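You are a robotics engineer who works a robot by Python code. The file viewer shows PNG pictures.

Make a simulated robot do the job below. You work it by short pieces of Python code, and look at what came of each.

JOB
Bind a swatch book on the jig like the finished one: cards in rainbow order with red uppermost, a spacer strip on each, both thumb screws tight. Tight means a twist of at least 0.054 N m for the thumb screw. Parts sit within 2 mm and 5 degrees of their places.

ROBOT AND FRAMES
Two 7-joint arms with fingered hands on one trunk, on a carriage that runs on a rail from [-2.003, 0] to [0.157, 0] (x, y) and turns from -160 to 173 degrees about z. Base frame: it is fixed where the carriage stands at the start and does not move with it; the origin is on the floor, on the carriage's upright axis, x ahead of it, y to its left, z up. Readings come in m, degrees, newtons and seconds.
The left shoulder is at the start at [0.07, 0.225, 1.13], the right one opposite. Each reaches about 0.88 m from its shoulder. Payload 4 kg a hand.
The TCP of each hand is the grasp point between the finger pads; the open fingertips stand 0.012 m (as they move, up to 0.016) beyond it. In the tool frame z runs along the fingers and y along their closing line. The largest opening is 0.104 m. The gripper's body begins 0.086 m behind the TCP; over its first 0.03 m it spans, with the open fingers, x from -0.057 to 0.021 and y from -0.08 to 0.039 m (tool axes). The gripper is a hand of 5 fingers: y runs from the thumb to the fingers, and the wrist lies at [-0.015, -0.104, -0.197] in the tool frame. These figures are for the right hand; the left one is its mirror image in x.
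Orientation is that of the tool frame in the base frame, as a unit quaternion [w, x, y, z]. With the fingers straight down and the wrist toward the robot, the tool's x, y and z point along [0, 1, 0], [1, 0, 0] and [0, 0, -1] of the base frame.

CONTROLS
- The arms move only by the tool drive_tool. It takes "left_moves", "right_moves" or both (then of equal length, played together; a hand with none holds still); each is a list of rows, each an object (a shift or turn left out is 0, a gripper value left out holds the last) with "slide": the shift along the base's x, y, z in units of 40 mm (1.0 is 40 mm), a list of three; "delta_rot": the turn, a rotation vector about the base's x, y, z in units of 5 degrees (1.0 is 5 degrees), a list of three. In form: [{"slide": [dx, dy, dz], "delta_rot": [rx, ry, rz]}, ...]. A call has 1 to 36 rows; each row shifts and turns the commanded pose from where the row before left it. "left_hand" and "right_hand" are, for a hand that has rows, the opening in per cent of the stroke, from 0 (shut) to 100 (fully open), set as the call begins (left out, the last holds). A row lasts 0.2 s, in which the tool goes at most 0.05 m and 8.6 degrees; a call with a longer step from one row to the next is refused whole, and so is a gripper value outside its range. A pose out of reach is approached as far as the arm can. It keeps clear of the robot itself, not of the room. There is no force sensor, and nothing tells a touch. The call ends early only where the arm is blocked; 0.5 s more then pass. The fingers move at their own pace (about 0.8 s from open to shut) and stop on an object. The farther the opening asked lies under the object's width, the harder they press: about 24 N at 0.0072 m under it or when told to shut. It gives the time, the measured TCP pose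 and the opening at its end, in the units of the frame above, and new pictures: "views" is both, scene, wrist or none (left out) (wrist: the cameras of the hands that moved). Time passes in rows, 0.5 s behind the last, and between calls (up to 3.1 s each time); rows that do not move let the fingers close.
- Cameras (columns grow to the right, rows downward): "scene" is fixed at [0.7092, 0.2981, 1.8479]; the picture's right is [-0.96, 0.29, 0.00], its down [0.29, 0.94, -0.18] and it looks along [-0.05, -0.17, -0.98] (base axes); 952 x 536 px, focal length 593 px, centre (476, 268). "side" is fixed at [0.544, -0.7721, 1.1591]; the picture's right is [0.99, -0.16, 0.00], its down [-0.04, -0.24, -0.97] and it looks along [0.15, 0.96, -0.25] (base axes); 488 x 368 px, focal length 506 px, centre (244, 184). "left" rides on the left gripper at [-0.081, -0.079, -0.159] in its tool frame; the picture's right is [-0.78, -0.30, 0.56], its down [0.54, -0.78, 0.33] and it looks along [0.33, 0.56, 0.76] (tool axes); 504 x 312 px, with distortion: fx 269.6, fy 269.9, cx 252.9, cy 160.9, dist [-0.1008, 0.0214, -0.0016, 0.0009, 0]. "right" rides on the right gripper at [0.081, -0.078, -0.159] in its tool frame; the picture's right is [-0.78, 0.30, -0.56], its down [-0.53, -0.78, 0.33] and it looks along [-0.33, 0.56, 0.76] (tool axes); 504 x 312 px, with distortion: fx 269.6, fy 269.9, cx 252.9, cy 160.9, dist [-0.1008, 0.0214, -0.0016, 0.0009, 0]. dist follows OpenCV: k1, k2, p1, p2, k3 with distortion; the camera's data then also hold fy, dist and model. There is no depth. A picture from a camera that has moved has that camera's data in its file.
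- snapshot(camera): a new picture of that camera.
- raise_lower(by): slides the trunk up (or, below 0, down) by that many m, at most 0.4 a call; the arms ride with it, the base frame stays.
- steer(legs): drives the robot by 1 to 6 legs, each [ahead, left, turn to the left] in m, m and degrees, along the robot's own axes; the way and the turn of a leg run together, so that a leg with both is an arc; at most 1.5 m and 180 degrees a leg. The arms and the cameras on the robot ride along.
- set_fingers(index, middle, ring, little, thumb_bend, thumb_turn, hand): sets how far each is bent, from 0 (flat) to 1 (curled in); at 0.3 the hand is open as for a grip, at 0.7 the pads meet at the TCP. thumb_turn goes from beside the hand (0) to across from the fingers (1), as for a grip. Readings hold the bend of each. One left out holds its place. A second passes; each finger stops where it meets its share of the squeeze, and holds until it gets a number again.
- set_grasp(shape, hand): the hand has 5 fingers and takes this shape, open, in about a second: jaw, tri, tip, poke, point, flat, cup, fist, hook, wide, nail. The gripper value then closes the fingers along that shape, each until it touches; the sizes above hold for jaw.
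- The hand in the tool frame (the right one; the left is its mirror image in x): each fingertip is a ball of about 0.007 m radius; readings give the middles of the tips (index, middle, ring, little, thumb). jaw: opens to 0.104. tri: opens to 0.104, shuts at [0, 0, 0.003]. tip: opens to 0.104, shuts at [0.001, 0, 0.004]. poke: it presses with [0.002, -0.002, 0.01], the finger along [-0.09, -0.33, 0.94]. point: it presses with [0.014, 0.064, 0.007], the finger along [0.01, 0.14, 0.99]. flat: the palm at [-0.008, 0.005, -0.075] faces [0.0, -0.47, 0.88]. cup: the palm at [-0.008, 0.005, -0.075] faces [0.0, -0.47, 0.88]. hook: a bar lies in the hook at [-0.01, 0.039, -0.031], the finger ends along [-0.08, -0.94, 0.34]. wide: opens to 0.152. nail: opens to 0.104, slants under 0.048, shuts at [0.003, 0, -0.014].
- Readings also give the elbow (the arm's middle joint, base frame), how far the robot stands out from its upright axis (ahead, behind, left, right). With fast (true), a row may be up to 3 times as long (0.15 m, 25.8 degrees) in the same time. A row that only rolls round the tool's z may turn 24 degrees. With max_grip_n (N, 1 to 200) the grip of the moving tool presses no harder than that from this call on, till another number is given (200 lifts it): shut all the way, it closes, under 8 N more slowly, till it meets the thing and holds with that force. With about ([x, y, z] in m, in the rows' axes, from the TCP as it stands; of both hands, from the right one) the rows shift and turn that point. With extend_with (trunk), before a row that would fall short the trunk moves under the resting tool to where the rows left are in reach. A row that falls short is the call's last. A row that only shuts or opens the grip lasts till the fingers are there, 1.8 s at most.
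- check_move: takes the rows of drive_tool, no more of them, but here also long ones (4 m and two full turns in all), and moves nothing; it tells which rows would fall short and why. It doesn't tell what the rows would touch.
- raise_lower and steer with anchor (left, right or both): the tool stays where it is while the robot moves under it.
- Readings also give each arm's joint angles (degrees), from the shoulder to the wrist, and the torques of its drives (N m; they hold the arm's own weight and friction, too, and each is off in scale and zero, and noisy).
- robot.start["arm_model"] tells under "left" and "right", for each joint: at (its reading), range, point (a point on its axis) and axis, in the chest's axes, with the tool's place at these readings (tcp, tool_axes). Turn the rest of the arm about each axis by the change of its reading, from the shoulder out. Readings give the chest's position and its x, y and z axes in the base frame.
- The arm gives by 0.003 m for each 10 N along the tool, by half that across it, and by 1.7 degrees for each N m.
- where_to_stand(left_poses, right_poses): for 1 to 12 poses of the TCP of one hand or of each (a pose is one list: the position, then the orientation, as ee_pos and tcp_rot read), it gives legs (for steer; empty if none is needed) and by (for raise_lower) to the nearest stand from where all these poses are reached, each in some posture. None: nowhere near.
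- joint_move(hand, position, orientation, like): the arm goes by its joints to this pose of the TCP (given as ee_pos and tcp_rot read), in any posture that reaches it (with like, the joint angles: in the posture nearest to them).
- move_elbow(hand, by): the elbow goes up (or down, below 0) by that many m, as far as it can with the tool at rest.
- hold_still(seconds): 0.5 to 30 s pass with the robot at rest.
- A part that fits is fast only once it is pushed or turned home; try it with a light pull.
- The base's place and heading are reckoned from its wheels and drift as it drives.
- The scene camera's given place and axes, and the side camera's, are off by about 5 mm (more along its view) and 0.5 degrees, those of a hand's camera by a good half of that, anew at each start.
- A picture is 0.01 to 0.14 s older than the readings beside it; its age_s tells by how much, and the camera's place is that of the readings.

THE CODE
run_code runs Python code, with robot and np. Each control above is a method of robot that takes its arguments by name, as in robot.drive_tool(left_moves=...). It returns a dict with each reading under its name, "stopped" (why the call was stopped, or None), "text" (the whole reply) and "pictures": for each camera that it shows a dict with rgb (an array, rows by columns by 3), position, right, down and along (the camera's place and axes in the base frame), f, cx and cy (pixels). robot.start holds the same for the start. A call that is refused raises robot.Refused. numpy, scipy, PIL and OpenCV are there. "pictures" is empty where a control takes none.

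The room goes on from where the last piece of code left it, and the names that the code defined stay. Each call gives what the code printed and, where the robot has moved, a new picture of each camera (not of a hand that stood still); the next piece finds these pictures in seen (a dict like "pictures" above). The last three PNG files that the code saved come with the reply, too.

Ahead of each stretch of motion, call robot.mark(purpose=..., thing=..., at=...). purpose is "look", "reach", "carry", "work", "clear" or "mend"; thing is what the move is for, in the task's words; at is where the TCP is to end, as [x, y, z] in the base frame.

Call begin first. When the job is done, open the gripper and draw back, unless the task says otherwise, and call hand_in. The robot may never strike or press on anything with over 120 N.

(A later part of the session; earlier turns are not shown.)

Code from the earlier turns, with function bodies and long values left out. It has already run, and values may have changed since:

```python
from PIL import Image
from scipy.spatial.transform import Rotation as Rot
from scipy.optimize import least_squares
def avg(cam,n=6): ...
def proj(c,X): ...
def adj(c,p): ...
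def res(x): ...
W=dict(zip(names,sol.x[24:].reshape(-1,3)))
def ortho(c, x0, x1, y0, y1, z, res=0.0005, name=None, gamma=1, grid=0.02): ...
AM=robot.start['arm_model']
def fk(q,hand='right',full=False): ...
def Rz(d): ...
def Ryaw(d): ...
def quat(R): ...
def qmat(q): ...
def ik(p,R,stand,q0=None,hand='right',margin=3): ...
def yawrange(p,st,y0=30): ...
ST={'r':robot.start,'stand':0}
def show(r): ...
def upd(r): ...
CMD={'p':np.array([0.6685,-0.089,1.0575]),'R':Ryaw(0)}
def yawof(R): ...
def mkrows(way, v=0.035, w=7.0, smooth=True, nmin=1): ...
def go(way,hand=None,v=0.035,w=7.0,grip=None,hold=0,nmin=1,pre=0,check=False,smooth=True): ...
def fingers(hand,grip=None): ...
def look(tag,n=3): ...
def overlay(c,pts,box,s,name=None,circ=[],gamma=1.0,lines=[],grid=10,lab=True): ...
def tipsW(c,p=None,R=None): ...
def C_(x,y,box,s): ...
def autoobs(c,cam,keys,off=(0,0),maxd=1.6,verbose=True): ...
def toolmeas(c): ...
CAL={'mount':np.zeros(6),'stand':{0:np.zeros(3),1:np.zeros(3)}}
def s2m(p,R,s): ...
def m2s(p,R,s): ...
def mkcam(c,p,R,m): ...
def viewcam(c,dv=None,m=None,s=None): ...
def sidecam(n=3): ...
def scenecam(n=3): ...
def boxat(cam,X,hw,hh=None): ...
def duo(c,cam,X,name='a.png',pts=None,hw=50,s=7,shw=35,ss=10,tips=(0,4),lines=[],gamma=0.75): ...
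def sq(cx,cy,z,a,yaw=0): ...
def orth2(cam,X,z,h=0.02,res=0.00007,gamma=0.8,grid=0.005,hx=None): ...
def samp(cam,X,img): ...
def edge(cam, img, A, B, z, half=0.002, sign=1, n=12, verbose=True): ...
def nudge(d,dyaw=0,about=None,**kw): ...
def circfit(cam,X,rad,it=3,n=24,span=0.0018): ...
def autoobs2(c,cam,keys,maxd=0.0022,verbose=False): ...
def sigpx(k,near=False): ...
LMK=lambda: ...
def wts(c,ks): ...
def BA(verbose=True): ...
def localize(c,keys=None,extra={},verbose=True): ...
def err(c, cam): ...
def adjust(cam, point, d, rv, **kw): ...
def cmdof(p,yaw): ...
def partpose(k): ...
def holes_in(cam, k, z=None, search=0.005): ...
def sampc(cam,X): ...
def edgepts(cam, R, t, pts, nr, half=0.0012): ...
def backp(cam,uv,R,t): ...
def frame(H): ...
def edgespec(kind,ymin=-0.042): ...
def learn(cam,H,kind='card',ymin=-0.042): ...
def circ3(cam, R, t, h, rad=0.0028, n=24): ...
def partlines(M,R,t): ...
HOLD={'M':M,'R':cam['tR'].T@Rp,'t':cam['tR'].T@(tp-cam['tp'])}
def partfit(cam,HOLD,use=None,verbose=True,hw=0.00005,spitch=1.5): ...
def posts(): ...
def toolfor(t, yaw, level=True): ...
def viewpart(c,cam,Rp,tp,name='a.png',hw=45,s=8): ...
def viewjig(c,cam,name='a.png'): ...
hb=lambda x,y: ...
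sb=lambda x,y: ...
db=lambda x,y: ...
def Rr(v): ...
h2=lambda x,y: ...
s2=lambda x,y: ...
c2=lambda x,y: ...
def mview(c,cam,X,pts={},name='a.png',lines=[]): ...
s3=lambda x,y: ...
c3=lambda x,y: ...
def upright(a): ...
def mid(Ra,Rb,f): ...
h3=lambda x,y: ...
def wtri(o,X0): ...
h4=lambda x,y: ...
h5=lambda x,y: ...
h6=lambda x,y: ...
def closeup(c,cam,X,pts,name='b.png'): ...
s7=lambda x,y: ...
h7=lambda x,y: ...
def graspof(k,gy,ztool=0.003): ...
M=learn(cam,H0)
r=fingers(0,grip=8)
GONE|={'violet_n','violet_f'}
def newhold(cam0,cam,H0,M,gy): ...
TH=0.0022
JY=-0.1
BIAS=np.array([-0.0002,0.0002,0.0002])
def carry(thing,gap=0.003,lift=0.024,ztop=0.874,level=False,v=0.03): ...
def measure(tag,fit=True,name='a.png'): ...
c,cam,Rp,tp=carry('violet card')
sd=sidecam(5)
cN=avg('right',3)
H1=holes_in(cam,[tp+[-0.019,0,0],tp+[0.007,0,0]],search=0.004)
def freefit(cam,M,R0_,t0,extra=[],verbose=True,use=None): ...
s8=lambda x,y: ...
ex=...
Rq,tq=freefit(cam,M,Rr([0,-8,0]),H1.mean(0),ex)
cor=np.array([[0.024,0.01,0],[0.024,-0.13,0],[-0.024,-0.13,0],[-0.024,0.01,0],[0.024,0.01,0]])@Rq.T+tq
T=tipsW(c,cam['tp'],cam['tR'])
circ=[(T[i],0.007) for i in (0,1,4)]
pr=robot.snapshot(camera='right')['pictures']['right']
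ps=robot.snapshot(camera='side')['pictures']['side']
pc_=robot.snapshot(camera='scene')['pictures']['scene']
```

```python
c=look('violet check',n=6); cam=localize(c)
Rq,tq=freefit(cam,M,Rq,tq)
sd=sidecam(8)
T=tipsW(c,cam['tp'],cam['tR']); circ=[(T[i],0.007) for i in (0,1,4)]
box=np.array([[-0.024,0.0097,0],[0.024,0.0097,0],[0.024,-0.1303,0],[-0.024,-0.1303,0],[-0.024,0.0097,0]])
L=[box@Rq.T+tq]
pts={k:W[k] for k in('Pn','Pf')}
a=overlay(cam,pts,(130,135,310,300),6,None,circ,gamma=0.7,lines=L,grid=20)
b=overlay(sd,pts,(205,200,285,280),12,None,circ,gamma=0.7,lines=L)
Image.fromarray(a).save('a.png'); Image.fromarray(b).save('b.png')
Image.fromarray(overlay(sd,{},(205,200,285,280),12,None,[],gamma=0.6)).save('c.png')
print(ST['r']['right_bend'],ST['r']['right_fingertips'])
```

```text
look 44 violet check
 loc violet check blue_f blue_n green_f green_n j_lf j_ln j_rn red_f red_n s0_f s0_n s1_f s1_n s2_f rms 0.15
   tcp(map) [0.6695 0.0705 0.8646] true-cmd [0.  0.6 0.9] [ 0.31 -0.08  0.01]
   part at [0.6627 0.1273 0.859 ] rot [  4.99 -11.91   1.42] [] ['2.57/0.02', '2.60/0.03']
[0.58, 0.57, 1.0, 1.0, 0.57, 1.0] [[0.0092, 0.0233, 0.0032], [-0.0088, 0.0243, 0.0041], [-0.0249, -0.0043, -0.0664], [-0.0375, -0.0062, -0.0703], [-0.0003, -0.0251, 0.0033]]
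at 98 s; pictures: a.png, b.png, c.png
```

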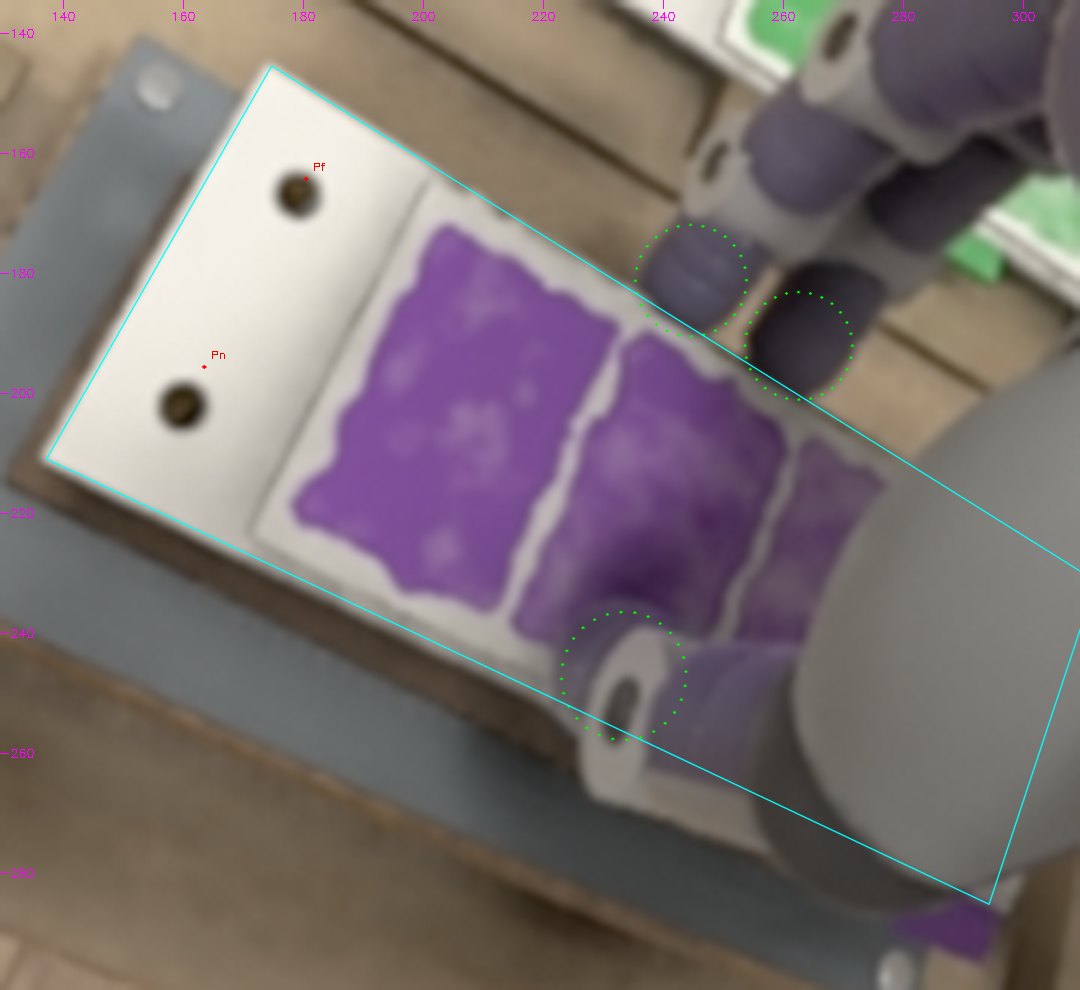

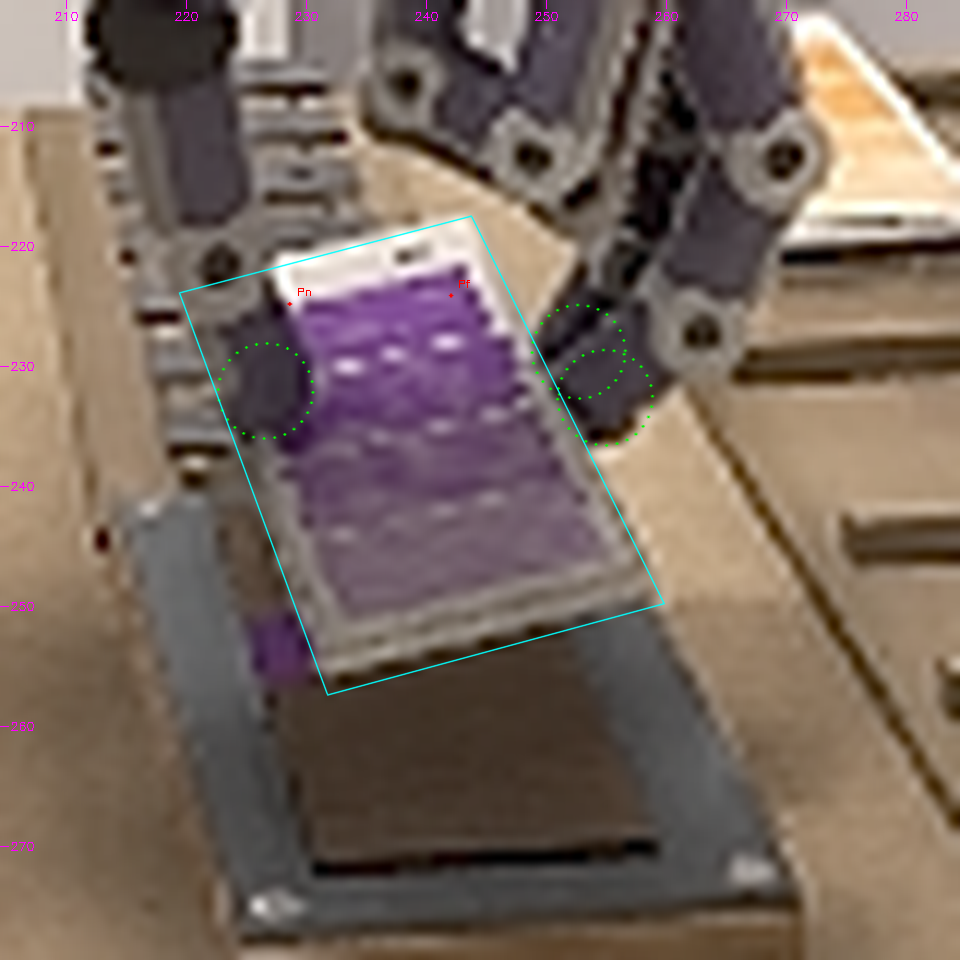

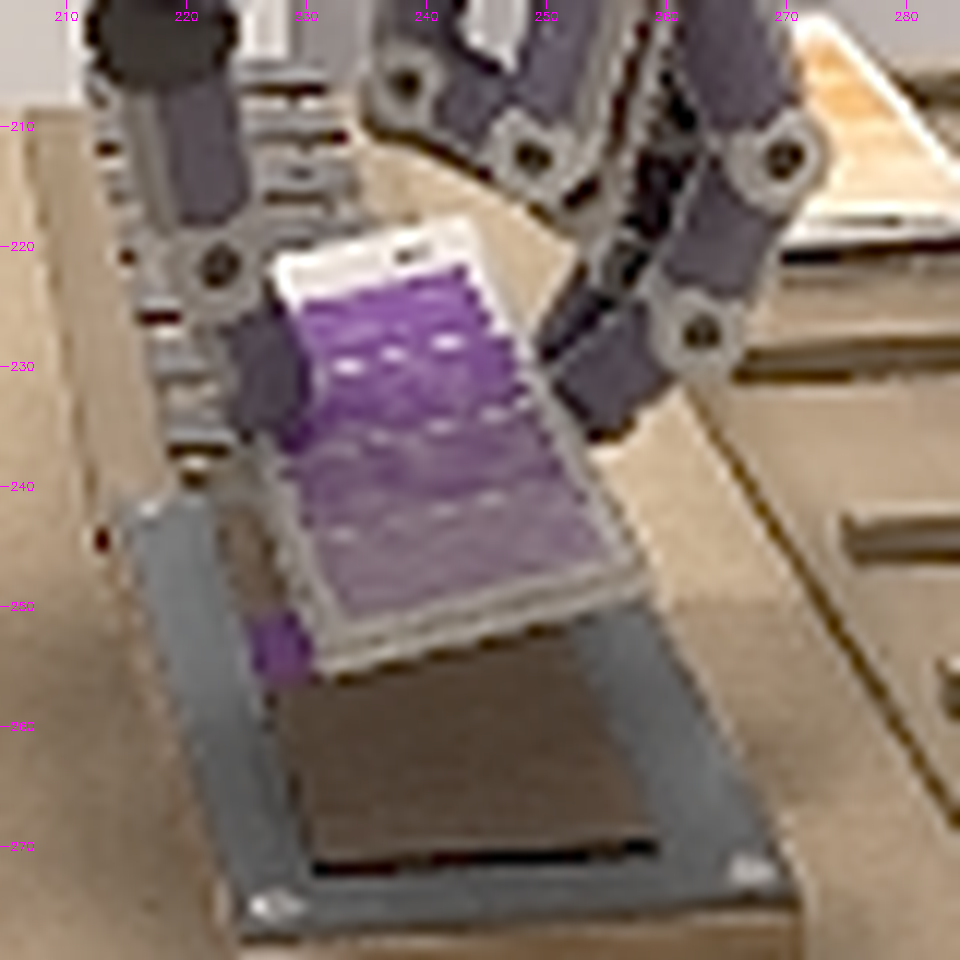

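```python
Rq=Rr([4.4,-11.0,1.3]); tq=np.array([0.6625,0.1274,0.8595])
HOLD['R']=cam['tR'].T@Rq; HOLD['t']=cam['tR'].T@(tq-cam['tp'])
PC=(W['Pn']+W['Pf'])/2
pt,Rt=toolfor(PC+[0,0,TH+0.004],JY,True)
dR=Rt@cam['tR'].T; print('turn',Rot.from_matrix(dR).as_rotvec(degrees=True),'shift',1000*(pt-cam['tp']))
pc,Rc=m2s(pt,Rt,CAL['stand'][ST['stand']]); pc=pc-BIAS; print(pc,CMD['p'],Rot.from_matrix(Rc@CMD['R'].T).as_rotvec(degrees=True))
way=[((CMD['p']+pc)/2+[-0.001,0,0.003],mid(CMD['R'],Rc,0.5)),(pc,Rc),(pc-[0,0,0.03],Rc)]
go(way,check=True,w=4)
print(ST['r']['right_joints'] if 'right_joints' in ST['r'] else ST['r'].keys())
```

```text
turn [-4.3904 11.0039 -1.3996] shift [ 5.4591 -0.2014  5.0379]
[0.6752 0.0702 0.8695] [0.6696 0.07   0.8637] [-4.079  10.9168 -1.4131]
every row is in reach
right fingertips at the last pose, as now bent (base frame): [[0.697, 0.079, 0.831], [0.698, 0.062, 0.832], [0.683, 0.05, 0.907], [0.681, 0.039, 0.912], [0.65, 0.072, 0.842]]
dict_keys(['stopped', 'text', 'clock', 'left_ee_pos', 'left_tcp_rot', 'left_width', 'left_shape', 'left_bend', 'left_fingertips', 'left_joint angles', 'left_joint torques', 'left_elbow', 'right_ee_pos', 'right_tcp_rot', 'right_width', 'right_shape', 'right_bend', 'right_fingertips', 'right_joint angles', 'right_joint torques', 'right_elbow', "right joints allow a turn about the tool's z of", 'trunk travel left (down, up)', 'robot x, y, heading', 'stands out', 'chest position', 'chest axes', 'pictures'])
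at 98 s; pictures: scene, side
```

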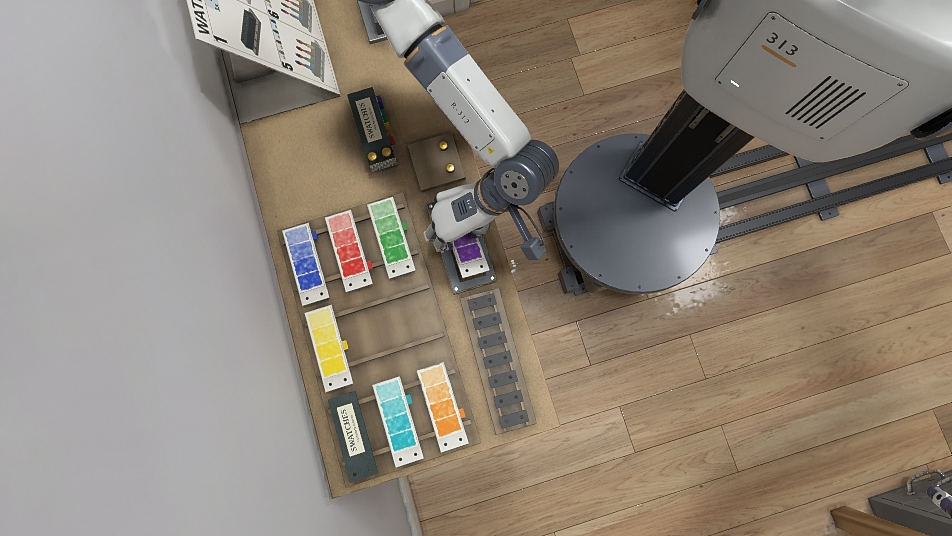

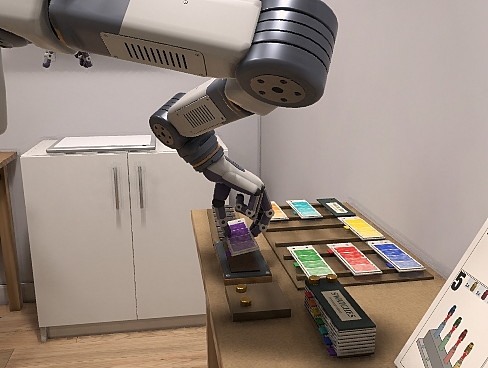

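```python
robot.mark(purpose='mend',thing='violet card',at=[float(x) for x in pc])
go(way[:2],w=4)
c=look('violet levelled',n=5); cam=localize(c)
Rp,tp=cam['tR']@HOLD['R'],cam['tp']+cam['tR']@HOLD['t']; print('as held',1000*(tp-PC),Rot.from_matrix(Rp).as_rotvec(degrees=True))
Rq,tq=freefit(cam,M,Rp,tp); print(1000*(tq-PC))
sd=sidecam(6)
T=tipsW(c,cam['tp'],cam['tR']); circ=[(T[i],0.007) for i in (0,1,4)]
L=[box@Rq.T+tq]
a=overlay(cam,pts,(130,135,310,300),6,None,circ,gamma=0.7,lines=L,grid=20)
b=overlay(sd,pts,(205,200,285,280),12,None,circ,gamma=0.7,lines=L)
Image.fromarray(a).save('a.png'); Image.fromarray(b).save('b.png')
```

```text
t 99.7 stop None p [0.6755 0.0723 0.8719] yaw -2.58 tilt 10.71 -4.07 w 0.0324 q [75.1, 61.6, -101.8, 123.0, 46.2, -86.4, 111.9] chest [0.1567, 0.0006, 1.2319]
   rows 4 meas-cmd mm [0.2797 2.0857 2.4132]
look 45 violet levelled
 loc violet levelled blue_n green_f green_n j_lf j_ln red_f red_n s0_f s0_n s1_f s1_n s2_f rms 0.08
   tcp(map) [0.6745 0.0711 0.8706] true-cmd [-0.7  1.   1.2] [ 0.18 -0.08 -0.05]
as held [-0.4551  0.7899  7.3208] [ 0.1792 -0.0773 -0.1544]
   part at [0.6676 0.1272 0.8577] rot [-3.16 -0.72  0.39] [] ['2.71/0.06', '2.71/0.06']
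[-0.5159  0.2975  2.4248]
at 100 s; pictures: scene, right, side, a.png, b.png
```

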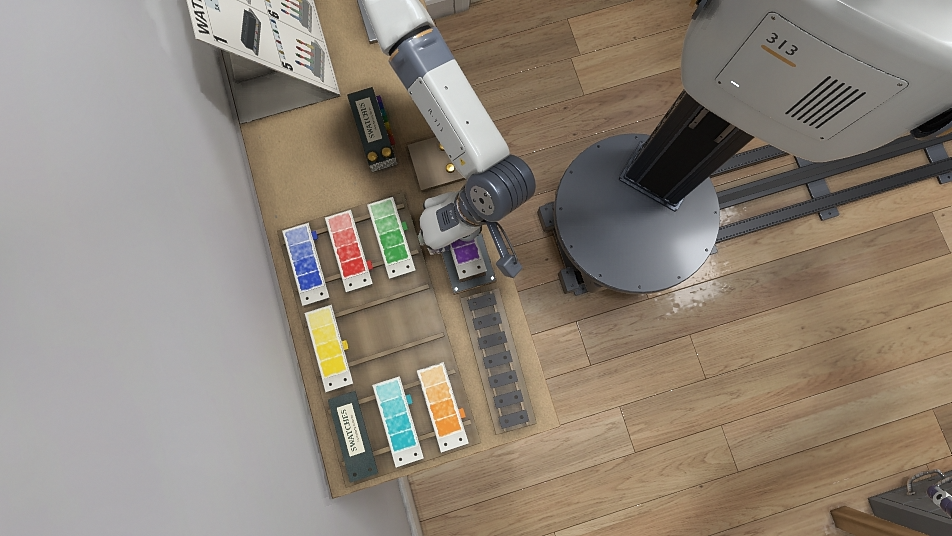

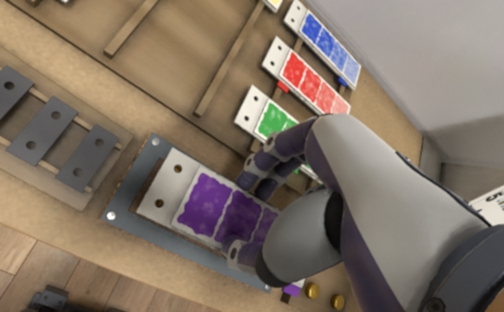

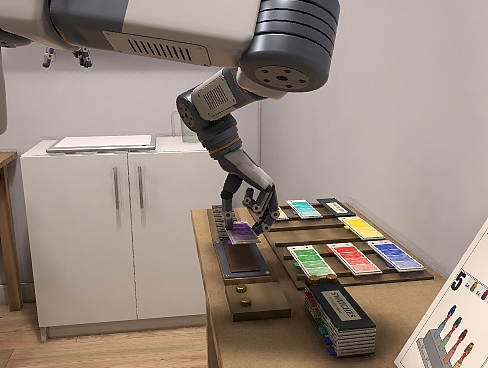

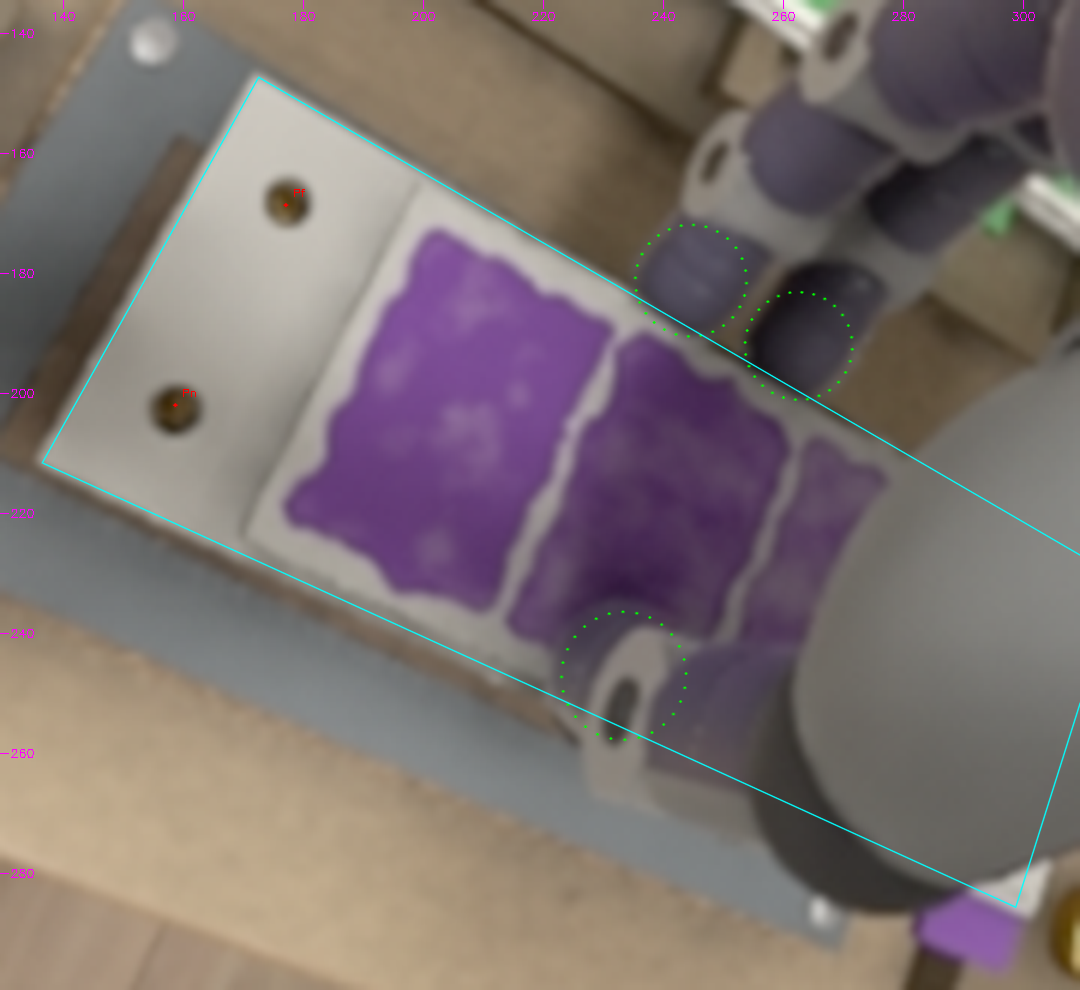

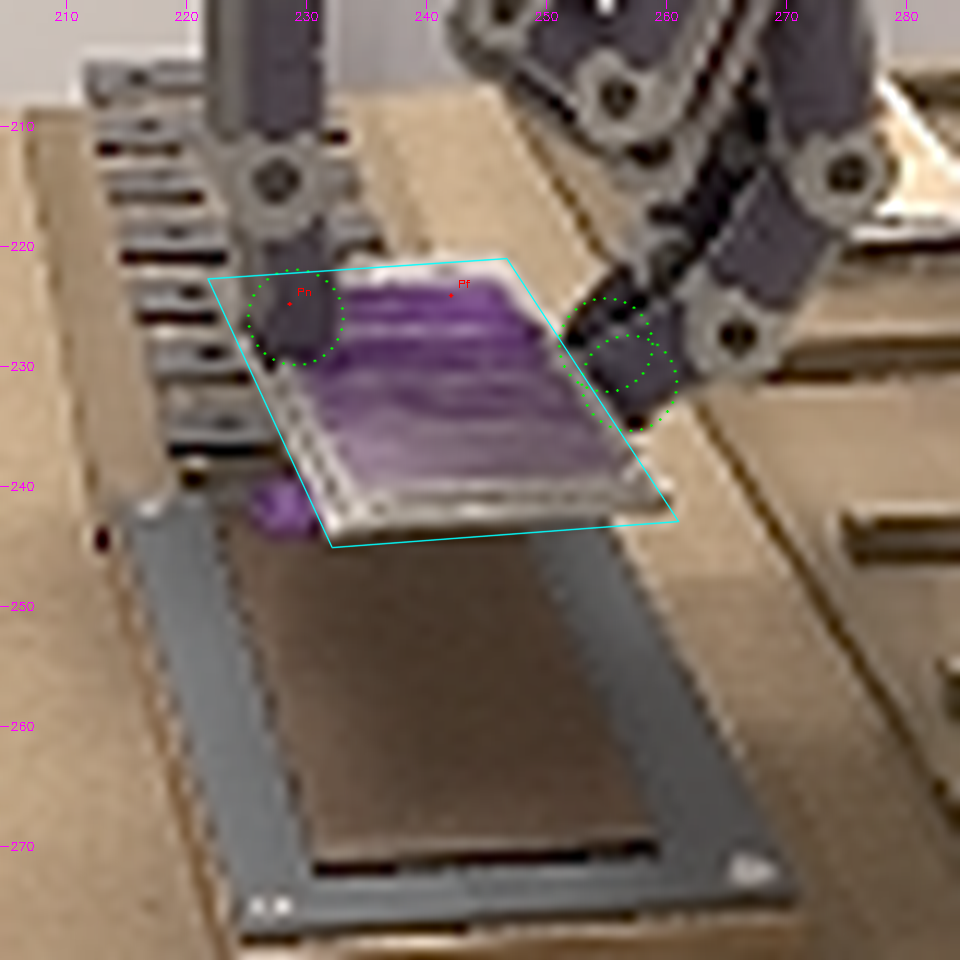

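```python
c=look('violet on tips',n=8); cam=localize(c)
Rq,tq=freefit(cam,M,Rq,tq); print(1000*(tq-PC))
th=np.linspace(0,2*np.pi,24); ring=lambda X,r:X+r*np.c_[np.cos(th),np.sin(th),0*th]
ims=[]
for k in('Pn','Pf'):
    bx=boxat(cam,W[k],10)
    ims.append(np.hstack([overlay(cam,{},bx,24,None,gamma=0.55,grid=5),overlay(cam,{k:W[k]},bx,24,None,gamma=0.55,grid=5,lines=[ring(W[k],0.0024)])]))
Image.fromarray(np.vstack(ims)).save('a.png')
sc=scenecam(6); Image.fromarray(overlay(sc,pts,boxat(sc,PC,30),14,None,gamma=0.7)).save('b.png')
print(ST['r']['right_fingertips'])
for nm,q in dict(near=[-0.024,-0.057,0],far=[0.024,-0.057,0],holes=[0,0,0]).items(): print(nm,cam['tR'].T@(Rq@q+tq-cam['tp']))
```

```text
look 46 violet on tips
 loc violet on tips blue_n green_f green_n j_lf j_ln red_f red_n s0_f s0_n s1_f s1_n s2_f rms 0.08
   tcp(map) [0.6745 0.0711 0.8706] true-cmd [-0.7  1.   1.2] [ 0.18 -0.08 -0.06]
   part at [0.6676 0.1271 0.8575] rot [-3.29 -1.15  0.42] [] ['2.71/0.06', '2.71/0.06']
[-0.4778  0.2424  2.1778]
[[0.0092, 0.0233, 0.0032], [-0.0088, 0.0243, 0.0041], [-0.0249, -0.0043, -0.0664], [-0.0375, -0.0062, -0.0703], [-0.0003, -0.0251, 0.0033]]
near [-0.0013 -0.028   0.016 ]
far [0.0005 0.0189 0.0059]
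holes [ 0.0566 -0.0068  0.0105]
at 100 s; pictures: a.png, b.png
```

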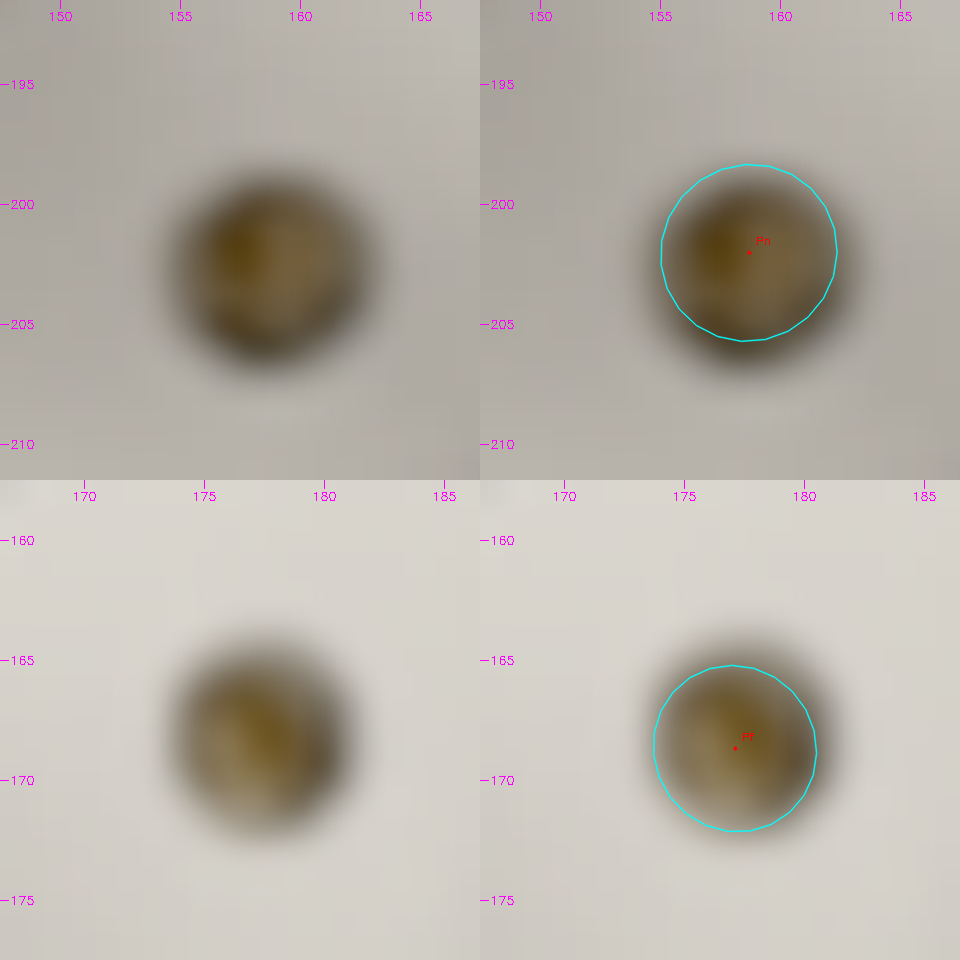

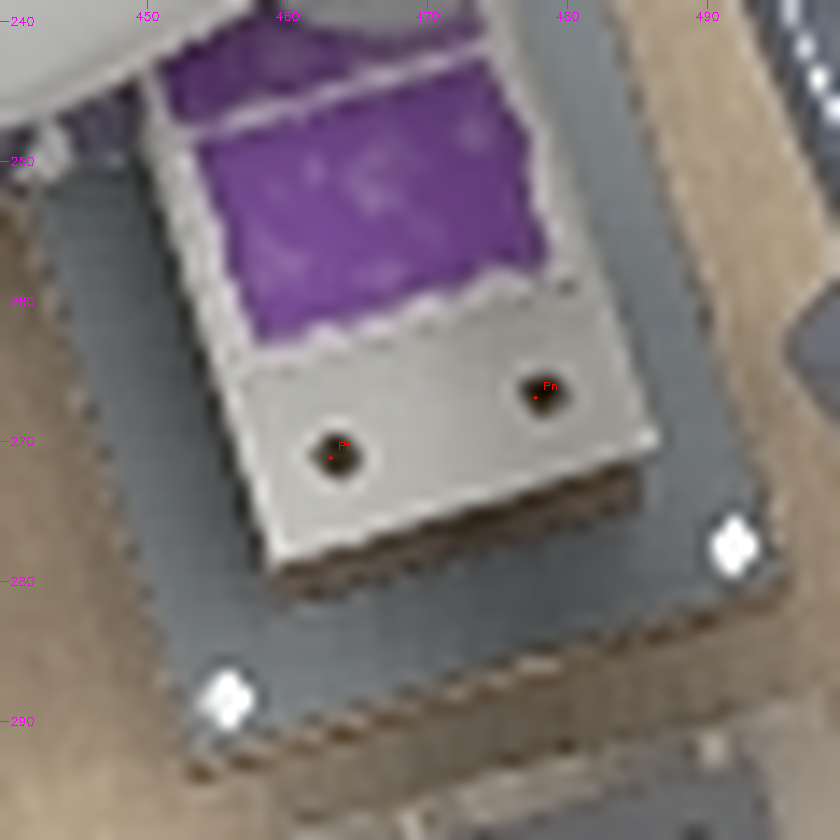

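```python
HOLD['R']=cam['tR'].T@Rq; HOLD['t']=cam['tR'].T@(tq-cam['tp'])
p1,R1=adjust(cam,tq,[0.0005,-0.0003,-0.006],[2.5,0.5,-0.3])
robot.mark(purpose='carry',thing='violet card',at=[float(x) for x in p1])
go((p1,R1),nmin=3)
def meas2(tag,n=5,hw=45):
    c=look(tag,n=n); cam=localize(c)
    Rp,tp=cam['tR']@HOLD['R'],cam['tp']+cam['tR']@HOLD['t']; print('   as held',np.round(1000*(tp-PC),2),np.round(Rot.from_matrix(Rp).as_rotvec(degrees=True),2))
    Rq,tq=freefit(cam,HOLD['M'],Rp,tp); print('   as seen',np.round(1000*(tq-PC),2))
    sd=sidecam(5); T=tipsW(c,cam['tp'],cam['tR']); circ=[(T[i],0.007) for i in (0,1,4)]; L=[box@Rq.T+tq]; pts={k:W[k] for k in('Pn','Pf')}
    a=overlay(cam,pts,(130,135,310,300),5,None,circ,gamma=0.7,lines=L,grid=20); b=overlay(sd,pts,(205,205,280,280),11,None,circ,gamma=0.7,lines=L)
    Image.fromarray(np.hstack([a,b])).save('a.png'); return c,cam,Rq,tq
c,cam,Rq,tq=meas2('violet entered')
```

```text
t 100.8 stop None p [0.6729 0.0702 0.861 ] yaw -2.02 tilt 11.34 -1.50 w 0.0331 q [73.5, 63.1, -101.8, 123.2, 44.3, -82.9, 112.5] chest [0.1567, 0.0009, 1.2319]
   rows 3 meas-cmd mm [-2.6292  0.8397  0.0294]
look 47 violet entered
 loc violet entered blue_n green_f green_n j_lf j_ln red_f red_n s0_f s0_n s1_f s1_n s2_f rms 0.07
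   tcp(map) [0.6741 0.07   0.8616] true-cmd [-1.4  0.8  0.6] [ 0.17 -0.08  0.28]
   as held [-1.   -0.29 -4.34] [-0.8  -0.66  0.45]
   part at [0.6688 0.127  0.85  ] rot [-0.62 -1.65 -1.1 ] [] ['2.89/0.09', '2.73/0.08']
   as seen [ 0.72  0.15 -5.37]
at 101 s; pictures: scene, right, side, a.png
```

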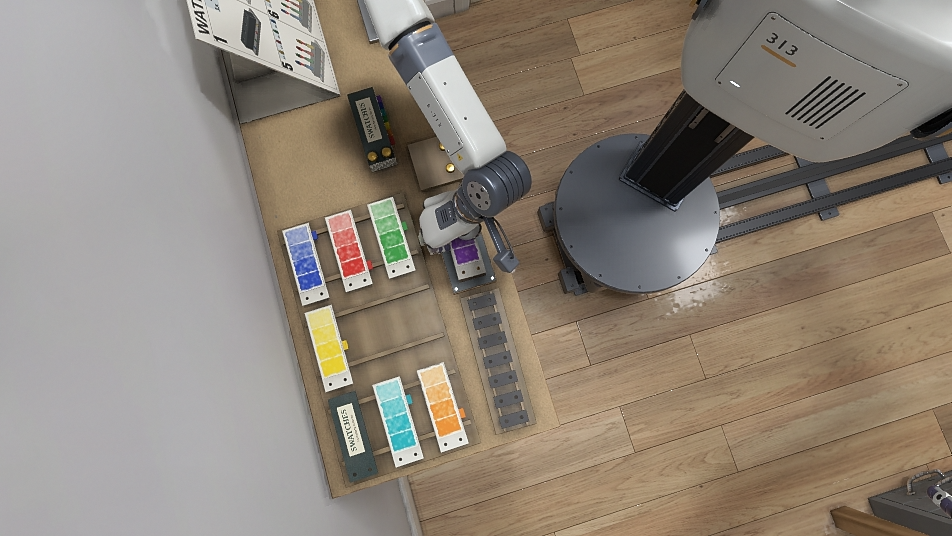

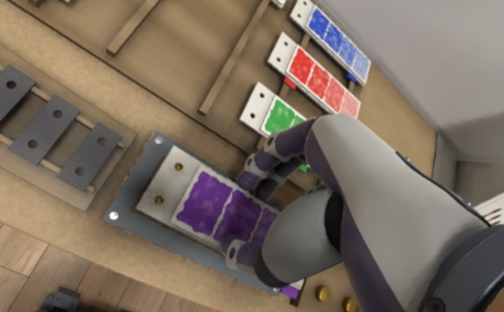

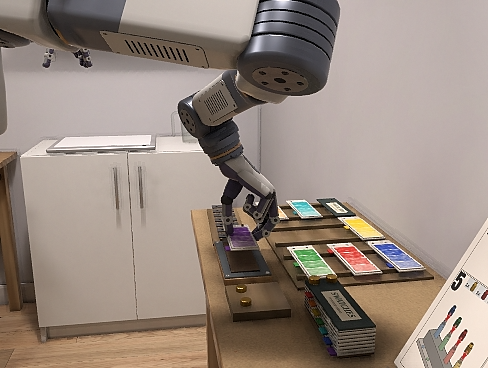

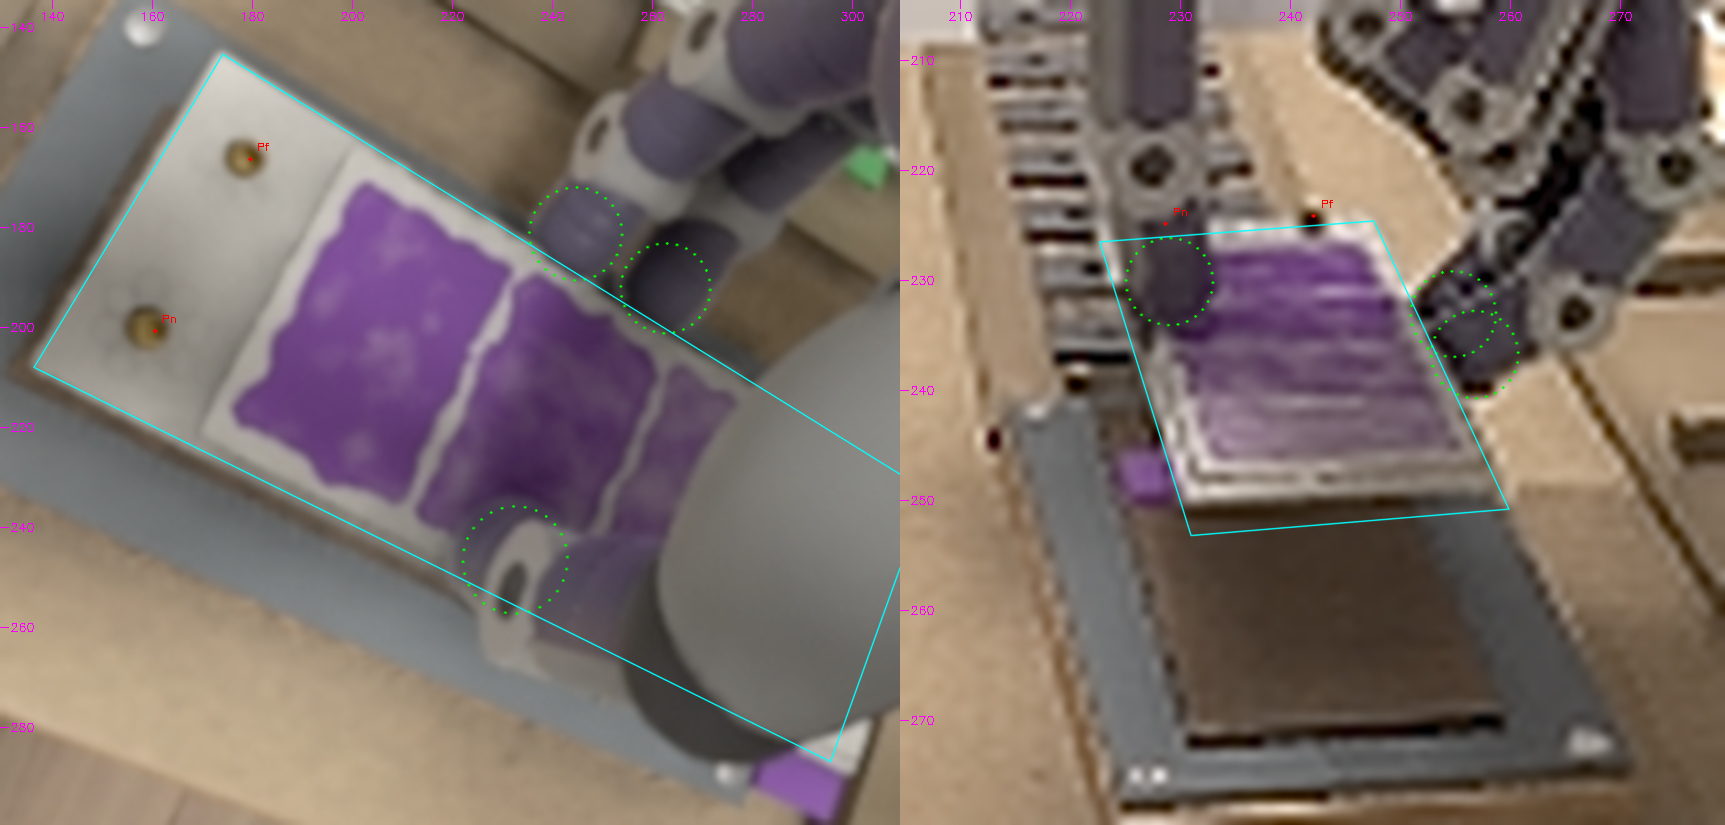

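```python
p1=CMD['p']+[-0.0003,0.0002,-0.022]
robot.mark(purpose='carry',thing='violet card',at=[float(x) for x in p1])
go((p1,CMD['R']),hand=28,nmin=5)
c=look('violet low',n=4); cam=localize(c); viewjig(c,cam)
```

```text
t 102.2 stop None p [0.6748 0.0711 0.8396] yaw -2.02 tilt 11.34 -1.50 w 0.0332 q [70.9, 61.8, -102.5, 120.9, 41.7, -80.9, 113.6] chest [0.1566, 0.0006, 1.2319]
   rows 5 meas-cmd mm [-0.4292  1.5397  0.6294]
look 48 violet low
 loc violet low green_f green_n j_lf j_ln red_f red_n s0_f s0_n s1_f s1_n rms 0.05
   tcp(map) [0.6745 0.0711 0.8397] true-cmd [-0.7  1.6  0.7] [ 0.28 -0.11  0.27]
at 102 s; pictures: scene, right, side, a.png
```

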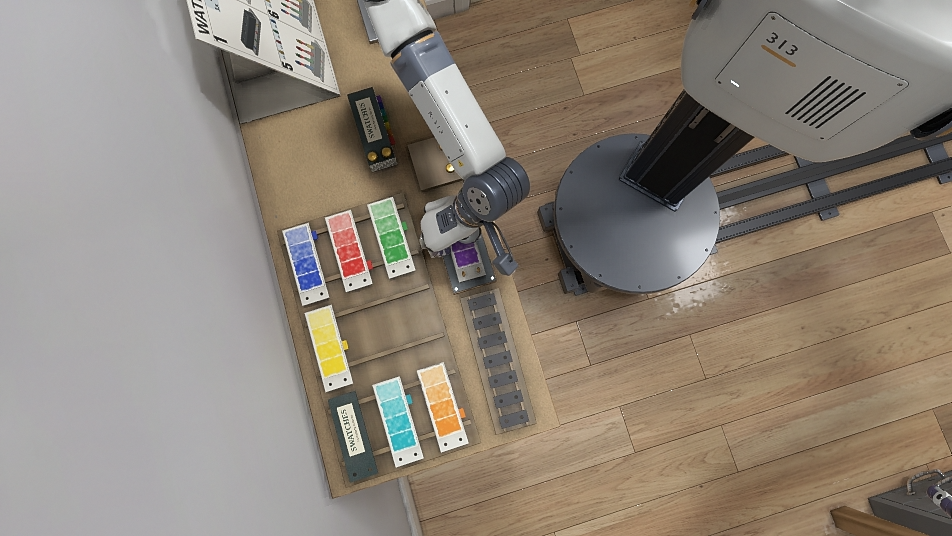

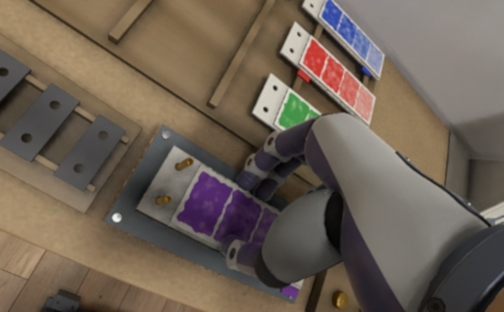

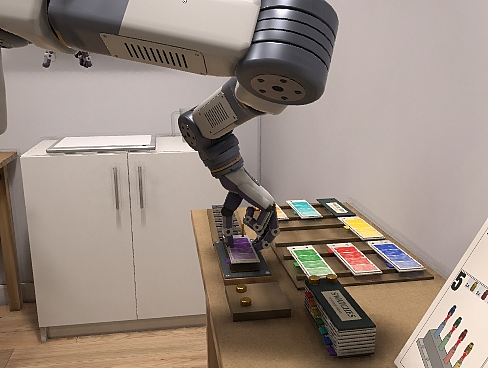

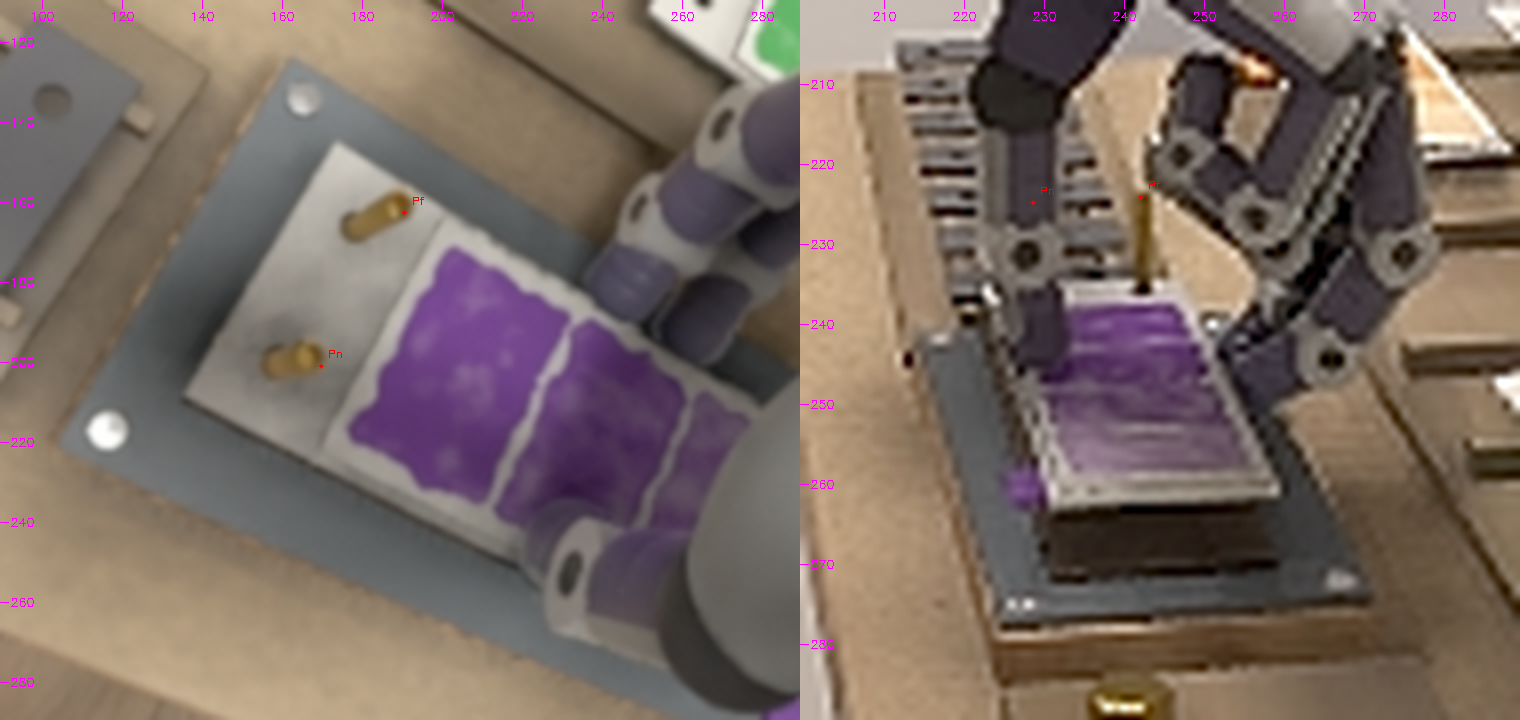

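```python
q0=ST['r']['right_joint angles']; st=(0.1566,41.6,1.2319)
for k in ['s0','s3','s6']:
    hc,yw=partpose(k); print(k,hc,yw)
    for z in (0.81,0.88):
        q,e=ik([hc[0],hc[1],z],Ryaw(90),st,q0); print('   ',z,np.round(q),round(e,4))
for z in (0.815,0.87): print(np.round(ik([0.668,0.127,z],Ryaw(90),st,q0)[0]))
print(AM['right']['range'])
p=CMD['p']; way=[(p+[0,0,0.022],CMD['R']),([0.669,0.10,0.89],Rr([0,4,0])@Ryaw(25)),([0.666,0.165,0.885],Ryaw(80)),([0.665,0.18,0.84],Ryaw(88))]
go(way,check=True,w=8)
print(robot.start['text'][:3000])
```

```text
s0 [0.6646 0.1801 0.8164] -1.899303144713777
    0.81 [  90.   52. -131.  104.   56.  -14.   27.] 0.0
    0.88 [  91.   59. -120.  111.   72.  -26.   11.] 0.0001
s3 [0.6679 0.2822 0.8164] -1.8083657350531115
    0.81 [  89.   35. -130.   90.   70.  -13.   25.] 0.0001
    0.88 [  90.   42. -117.   97.   77.  -27.   14.] 0.0001
s6 [0.6712 0.3841 0.8164] -2.1353331432050098
    0.81 [  83.   21. -120.   70.   94.  -20.    1.] 0.0
    0.88 [  85.   27. -110.   77.   87.  -31.    5.] 0.0
[  92.   60. -135.  109.   60.  -13.   18.]
[  91.   68. -123.  114.   74.  -25.    3.]
[[-66.0, 170.0], [-23.0, 147.0], [-147.0, 147.0], [2.0, 144.0], [-164.0, 164.0], [-115.0, 115.0], [-172.0, 172.0]]
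every row is in reach
right fingertips at the last pose, as now bent (base frame): [[0.657, 0.204, 0.837], [0.674, 0.205, 0.837], [0.69, 0.176, 0.907], [0.702, 0.174, 0.911], [0.663, 0.156, 0.838]]
clock: 0.0
left_ee_pos: [0.5159, 0.3539, 1.0483]
left_tcp_rot: [0.0, 0.706, 0.708, -0.001]
left_width: 0.1037
left_shape: jaw
left_bend: [0.3, 0.3, 0.3, 0.3, 0.3, 0.97]
left_fingertips: [[-0.0052, 0.0581, 0.0027], [0.0109, 0.058, 0.0039], [0.0278, 0.0601, -0.0002], [0.0431, 0.0568, -0.0193], [-0.0005, -0.0591, 0.002]]
left_joint angles: [49.6, 56.2, -13.4, 115.2, 60.2, -104.7, 29.2]
left_joint torques: [10.94, 5.69, 6.24, 1.12, -0.31, 0.6, -0.04]
left_elbow: [0.2299, 0.5067, 1.0179]
right_ee_pos: [0.5132, -0.0887, 1.0574]
right_tcp_rot: [0.001, 0.707, 0.707, 0.0]
right_width: 0.1034
right_shape: jaw
right_bend: [0.3, 0.3, 0.3, 0.3, 0.3, 0.97]
right_fingertips: [[0.0061, 0.0583, 0.0027], [-0.0113, 0.0597, 0.0041], [-0.0276, 0.0594, 0.0008], [-0.0426, 0.057, -0.0189], [-0.0005, -0.0586, 0.0016]]
right_joint angles: [77.1, 27.1, -51.1, 116.7, 52.7, -115.2, 65.5]
right_joint torques: [13.83, -0.99, 7.32, -0.7, -0.72, 0.31, 0.11]
right_elbow: [0.3745, -0.3633, 1.0732]
trunk travel left (down, up): [-0.625, 0.315]
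robot x, y, heading: [0.002, -0.0003, -0.1]
stands out: [0.591, 2.223, 0.585, 0.442]
chest position: [-0.0002, -0.0006, 1.1298]
chest axes: [[1.0, 0.0, 0.0], [0.0, 1.0, 0.0], [0.0, 0.0, 1.0]]
at 102 s; pictures: scene, side
```

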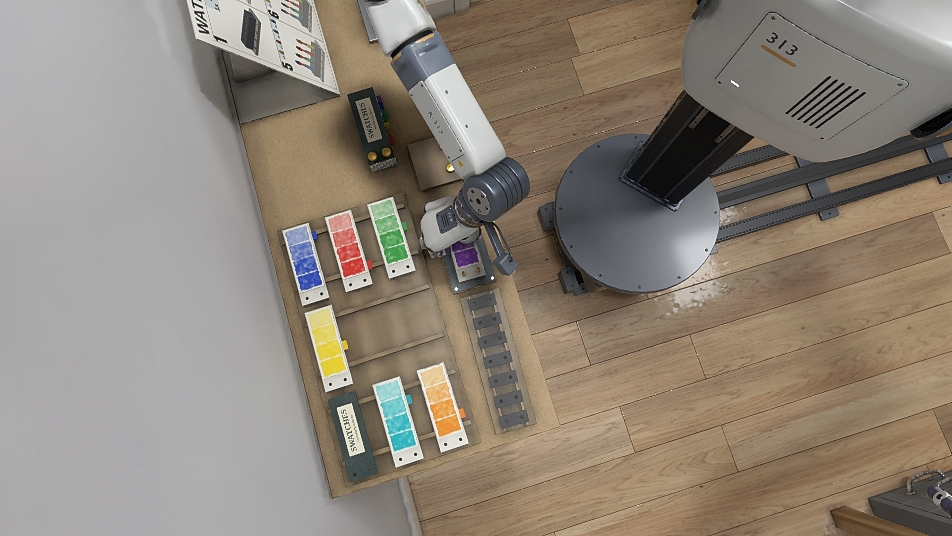

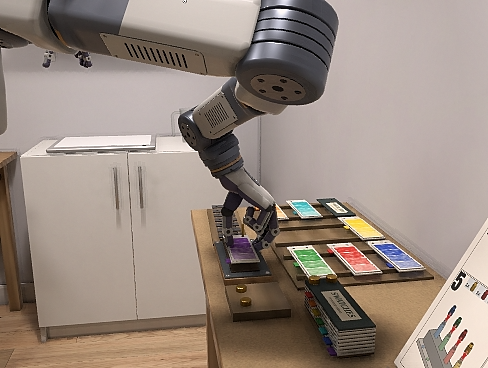

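```python
print('elbow now',ST['r']['right_elbow'])
def elbow(q,st):
    T,Rt,pts_,axs=fk(q,'right',True); return Rz(st[1])@pts_[3]+[st[0],0,st[2]]
for P in ([0.665,0.18,0.81],[0.668,0.127,0.815],[0.668,0.127,0.87]): print(elbow(ik(P,Ryaw(90),st,q0)[0],st))
p=CMD['p'].copy()
robot.mark(purpose='clear',thing='violet card',at=[float(x) for x in p+[0,0,0.03]])
way=[(p+[0,0,0.024],CMD['R']),([0.669,0.10,0.888],Rr([0,4,0])@Ryaw(25)),([0.665,0.175,0.882],Ryaw(88))]
go(way,hand=54,pre=2,w=8)
robot.mark(purpose='reach',thing='spacer strip',at=[0.6646,0.1801,0.812])
r=robot.set_grasp(shape='nail',hand='right'); upd(r); print(r['right_fingertips'],r['right_bend'])
c=look('violet placed, over s0',n=4); cam=localize(c)
Image.fromarray(overlay(cam,{k:v for k,v in W.items() if k not in GONE},(0,0,504,312),3,None,gamma=0.8,grid=50)).save('a.png')
```

```text
elbow now [0.6763, -0.2279, 1.1699]
[ 0.6956 -0.1663  1.2172]
[ 0.6851 -0.2174  1.2251]
[ 0.6709 -0.2568  1.2243]
Traceback (most recent call last):
  File "code80", line 8, in <module>
    go(way,hand=54,pre=2,w=8)
    ~~^^^^^^^^^^^^^^^^^^^^^^^
  File "code8", line 38, in go
    r=robot.drive_tool(right_moves=rows,**kw); CMD['p']=p;CMD['R']=R
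Refused: row 7 steps farther than a row can; nothing moved
at 102 s; pictures: scene, side
```

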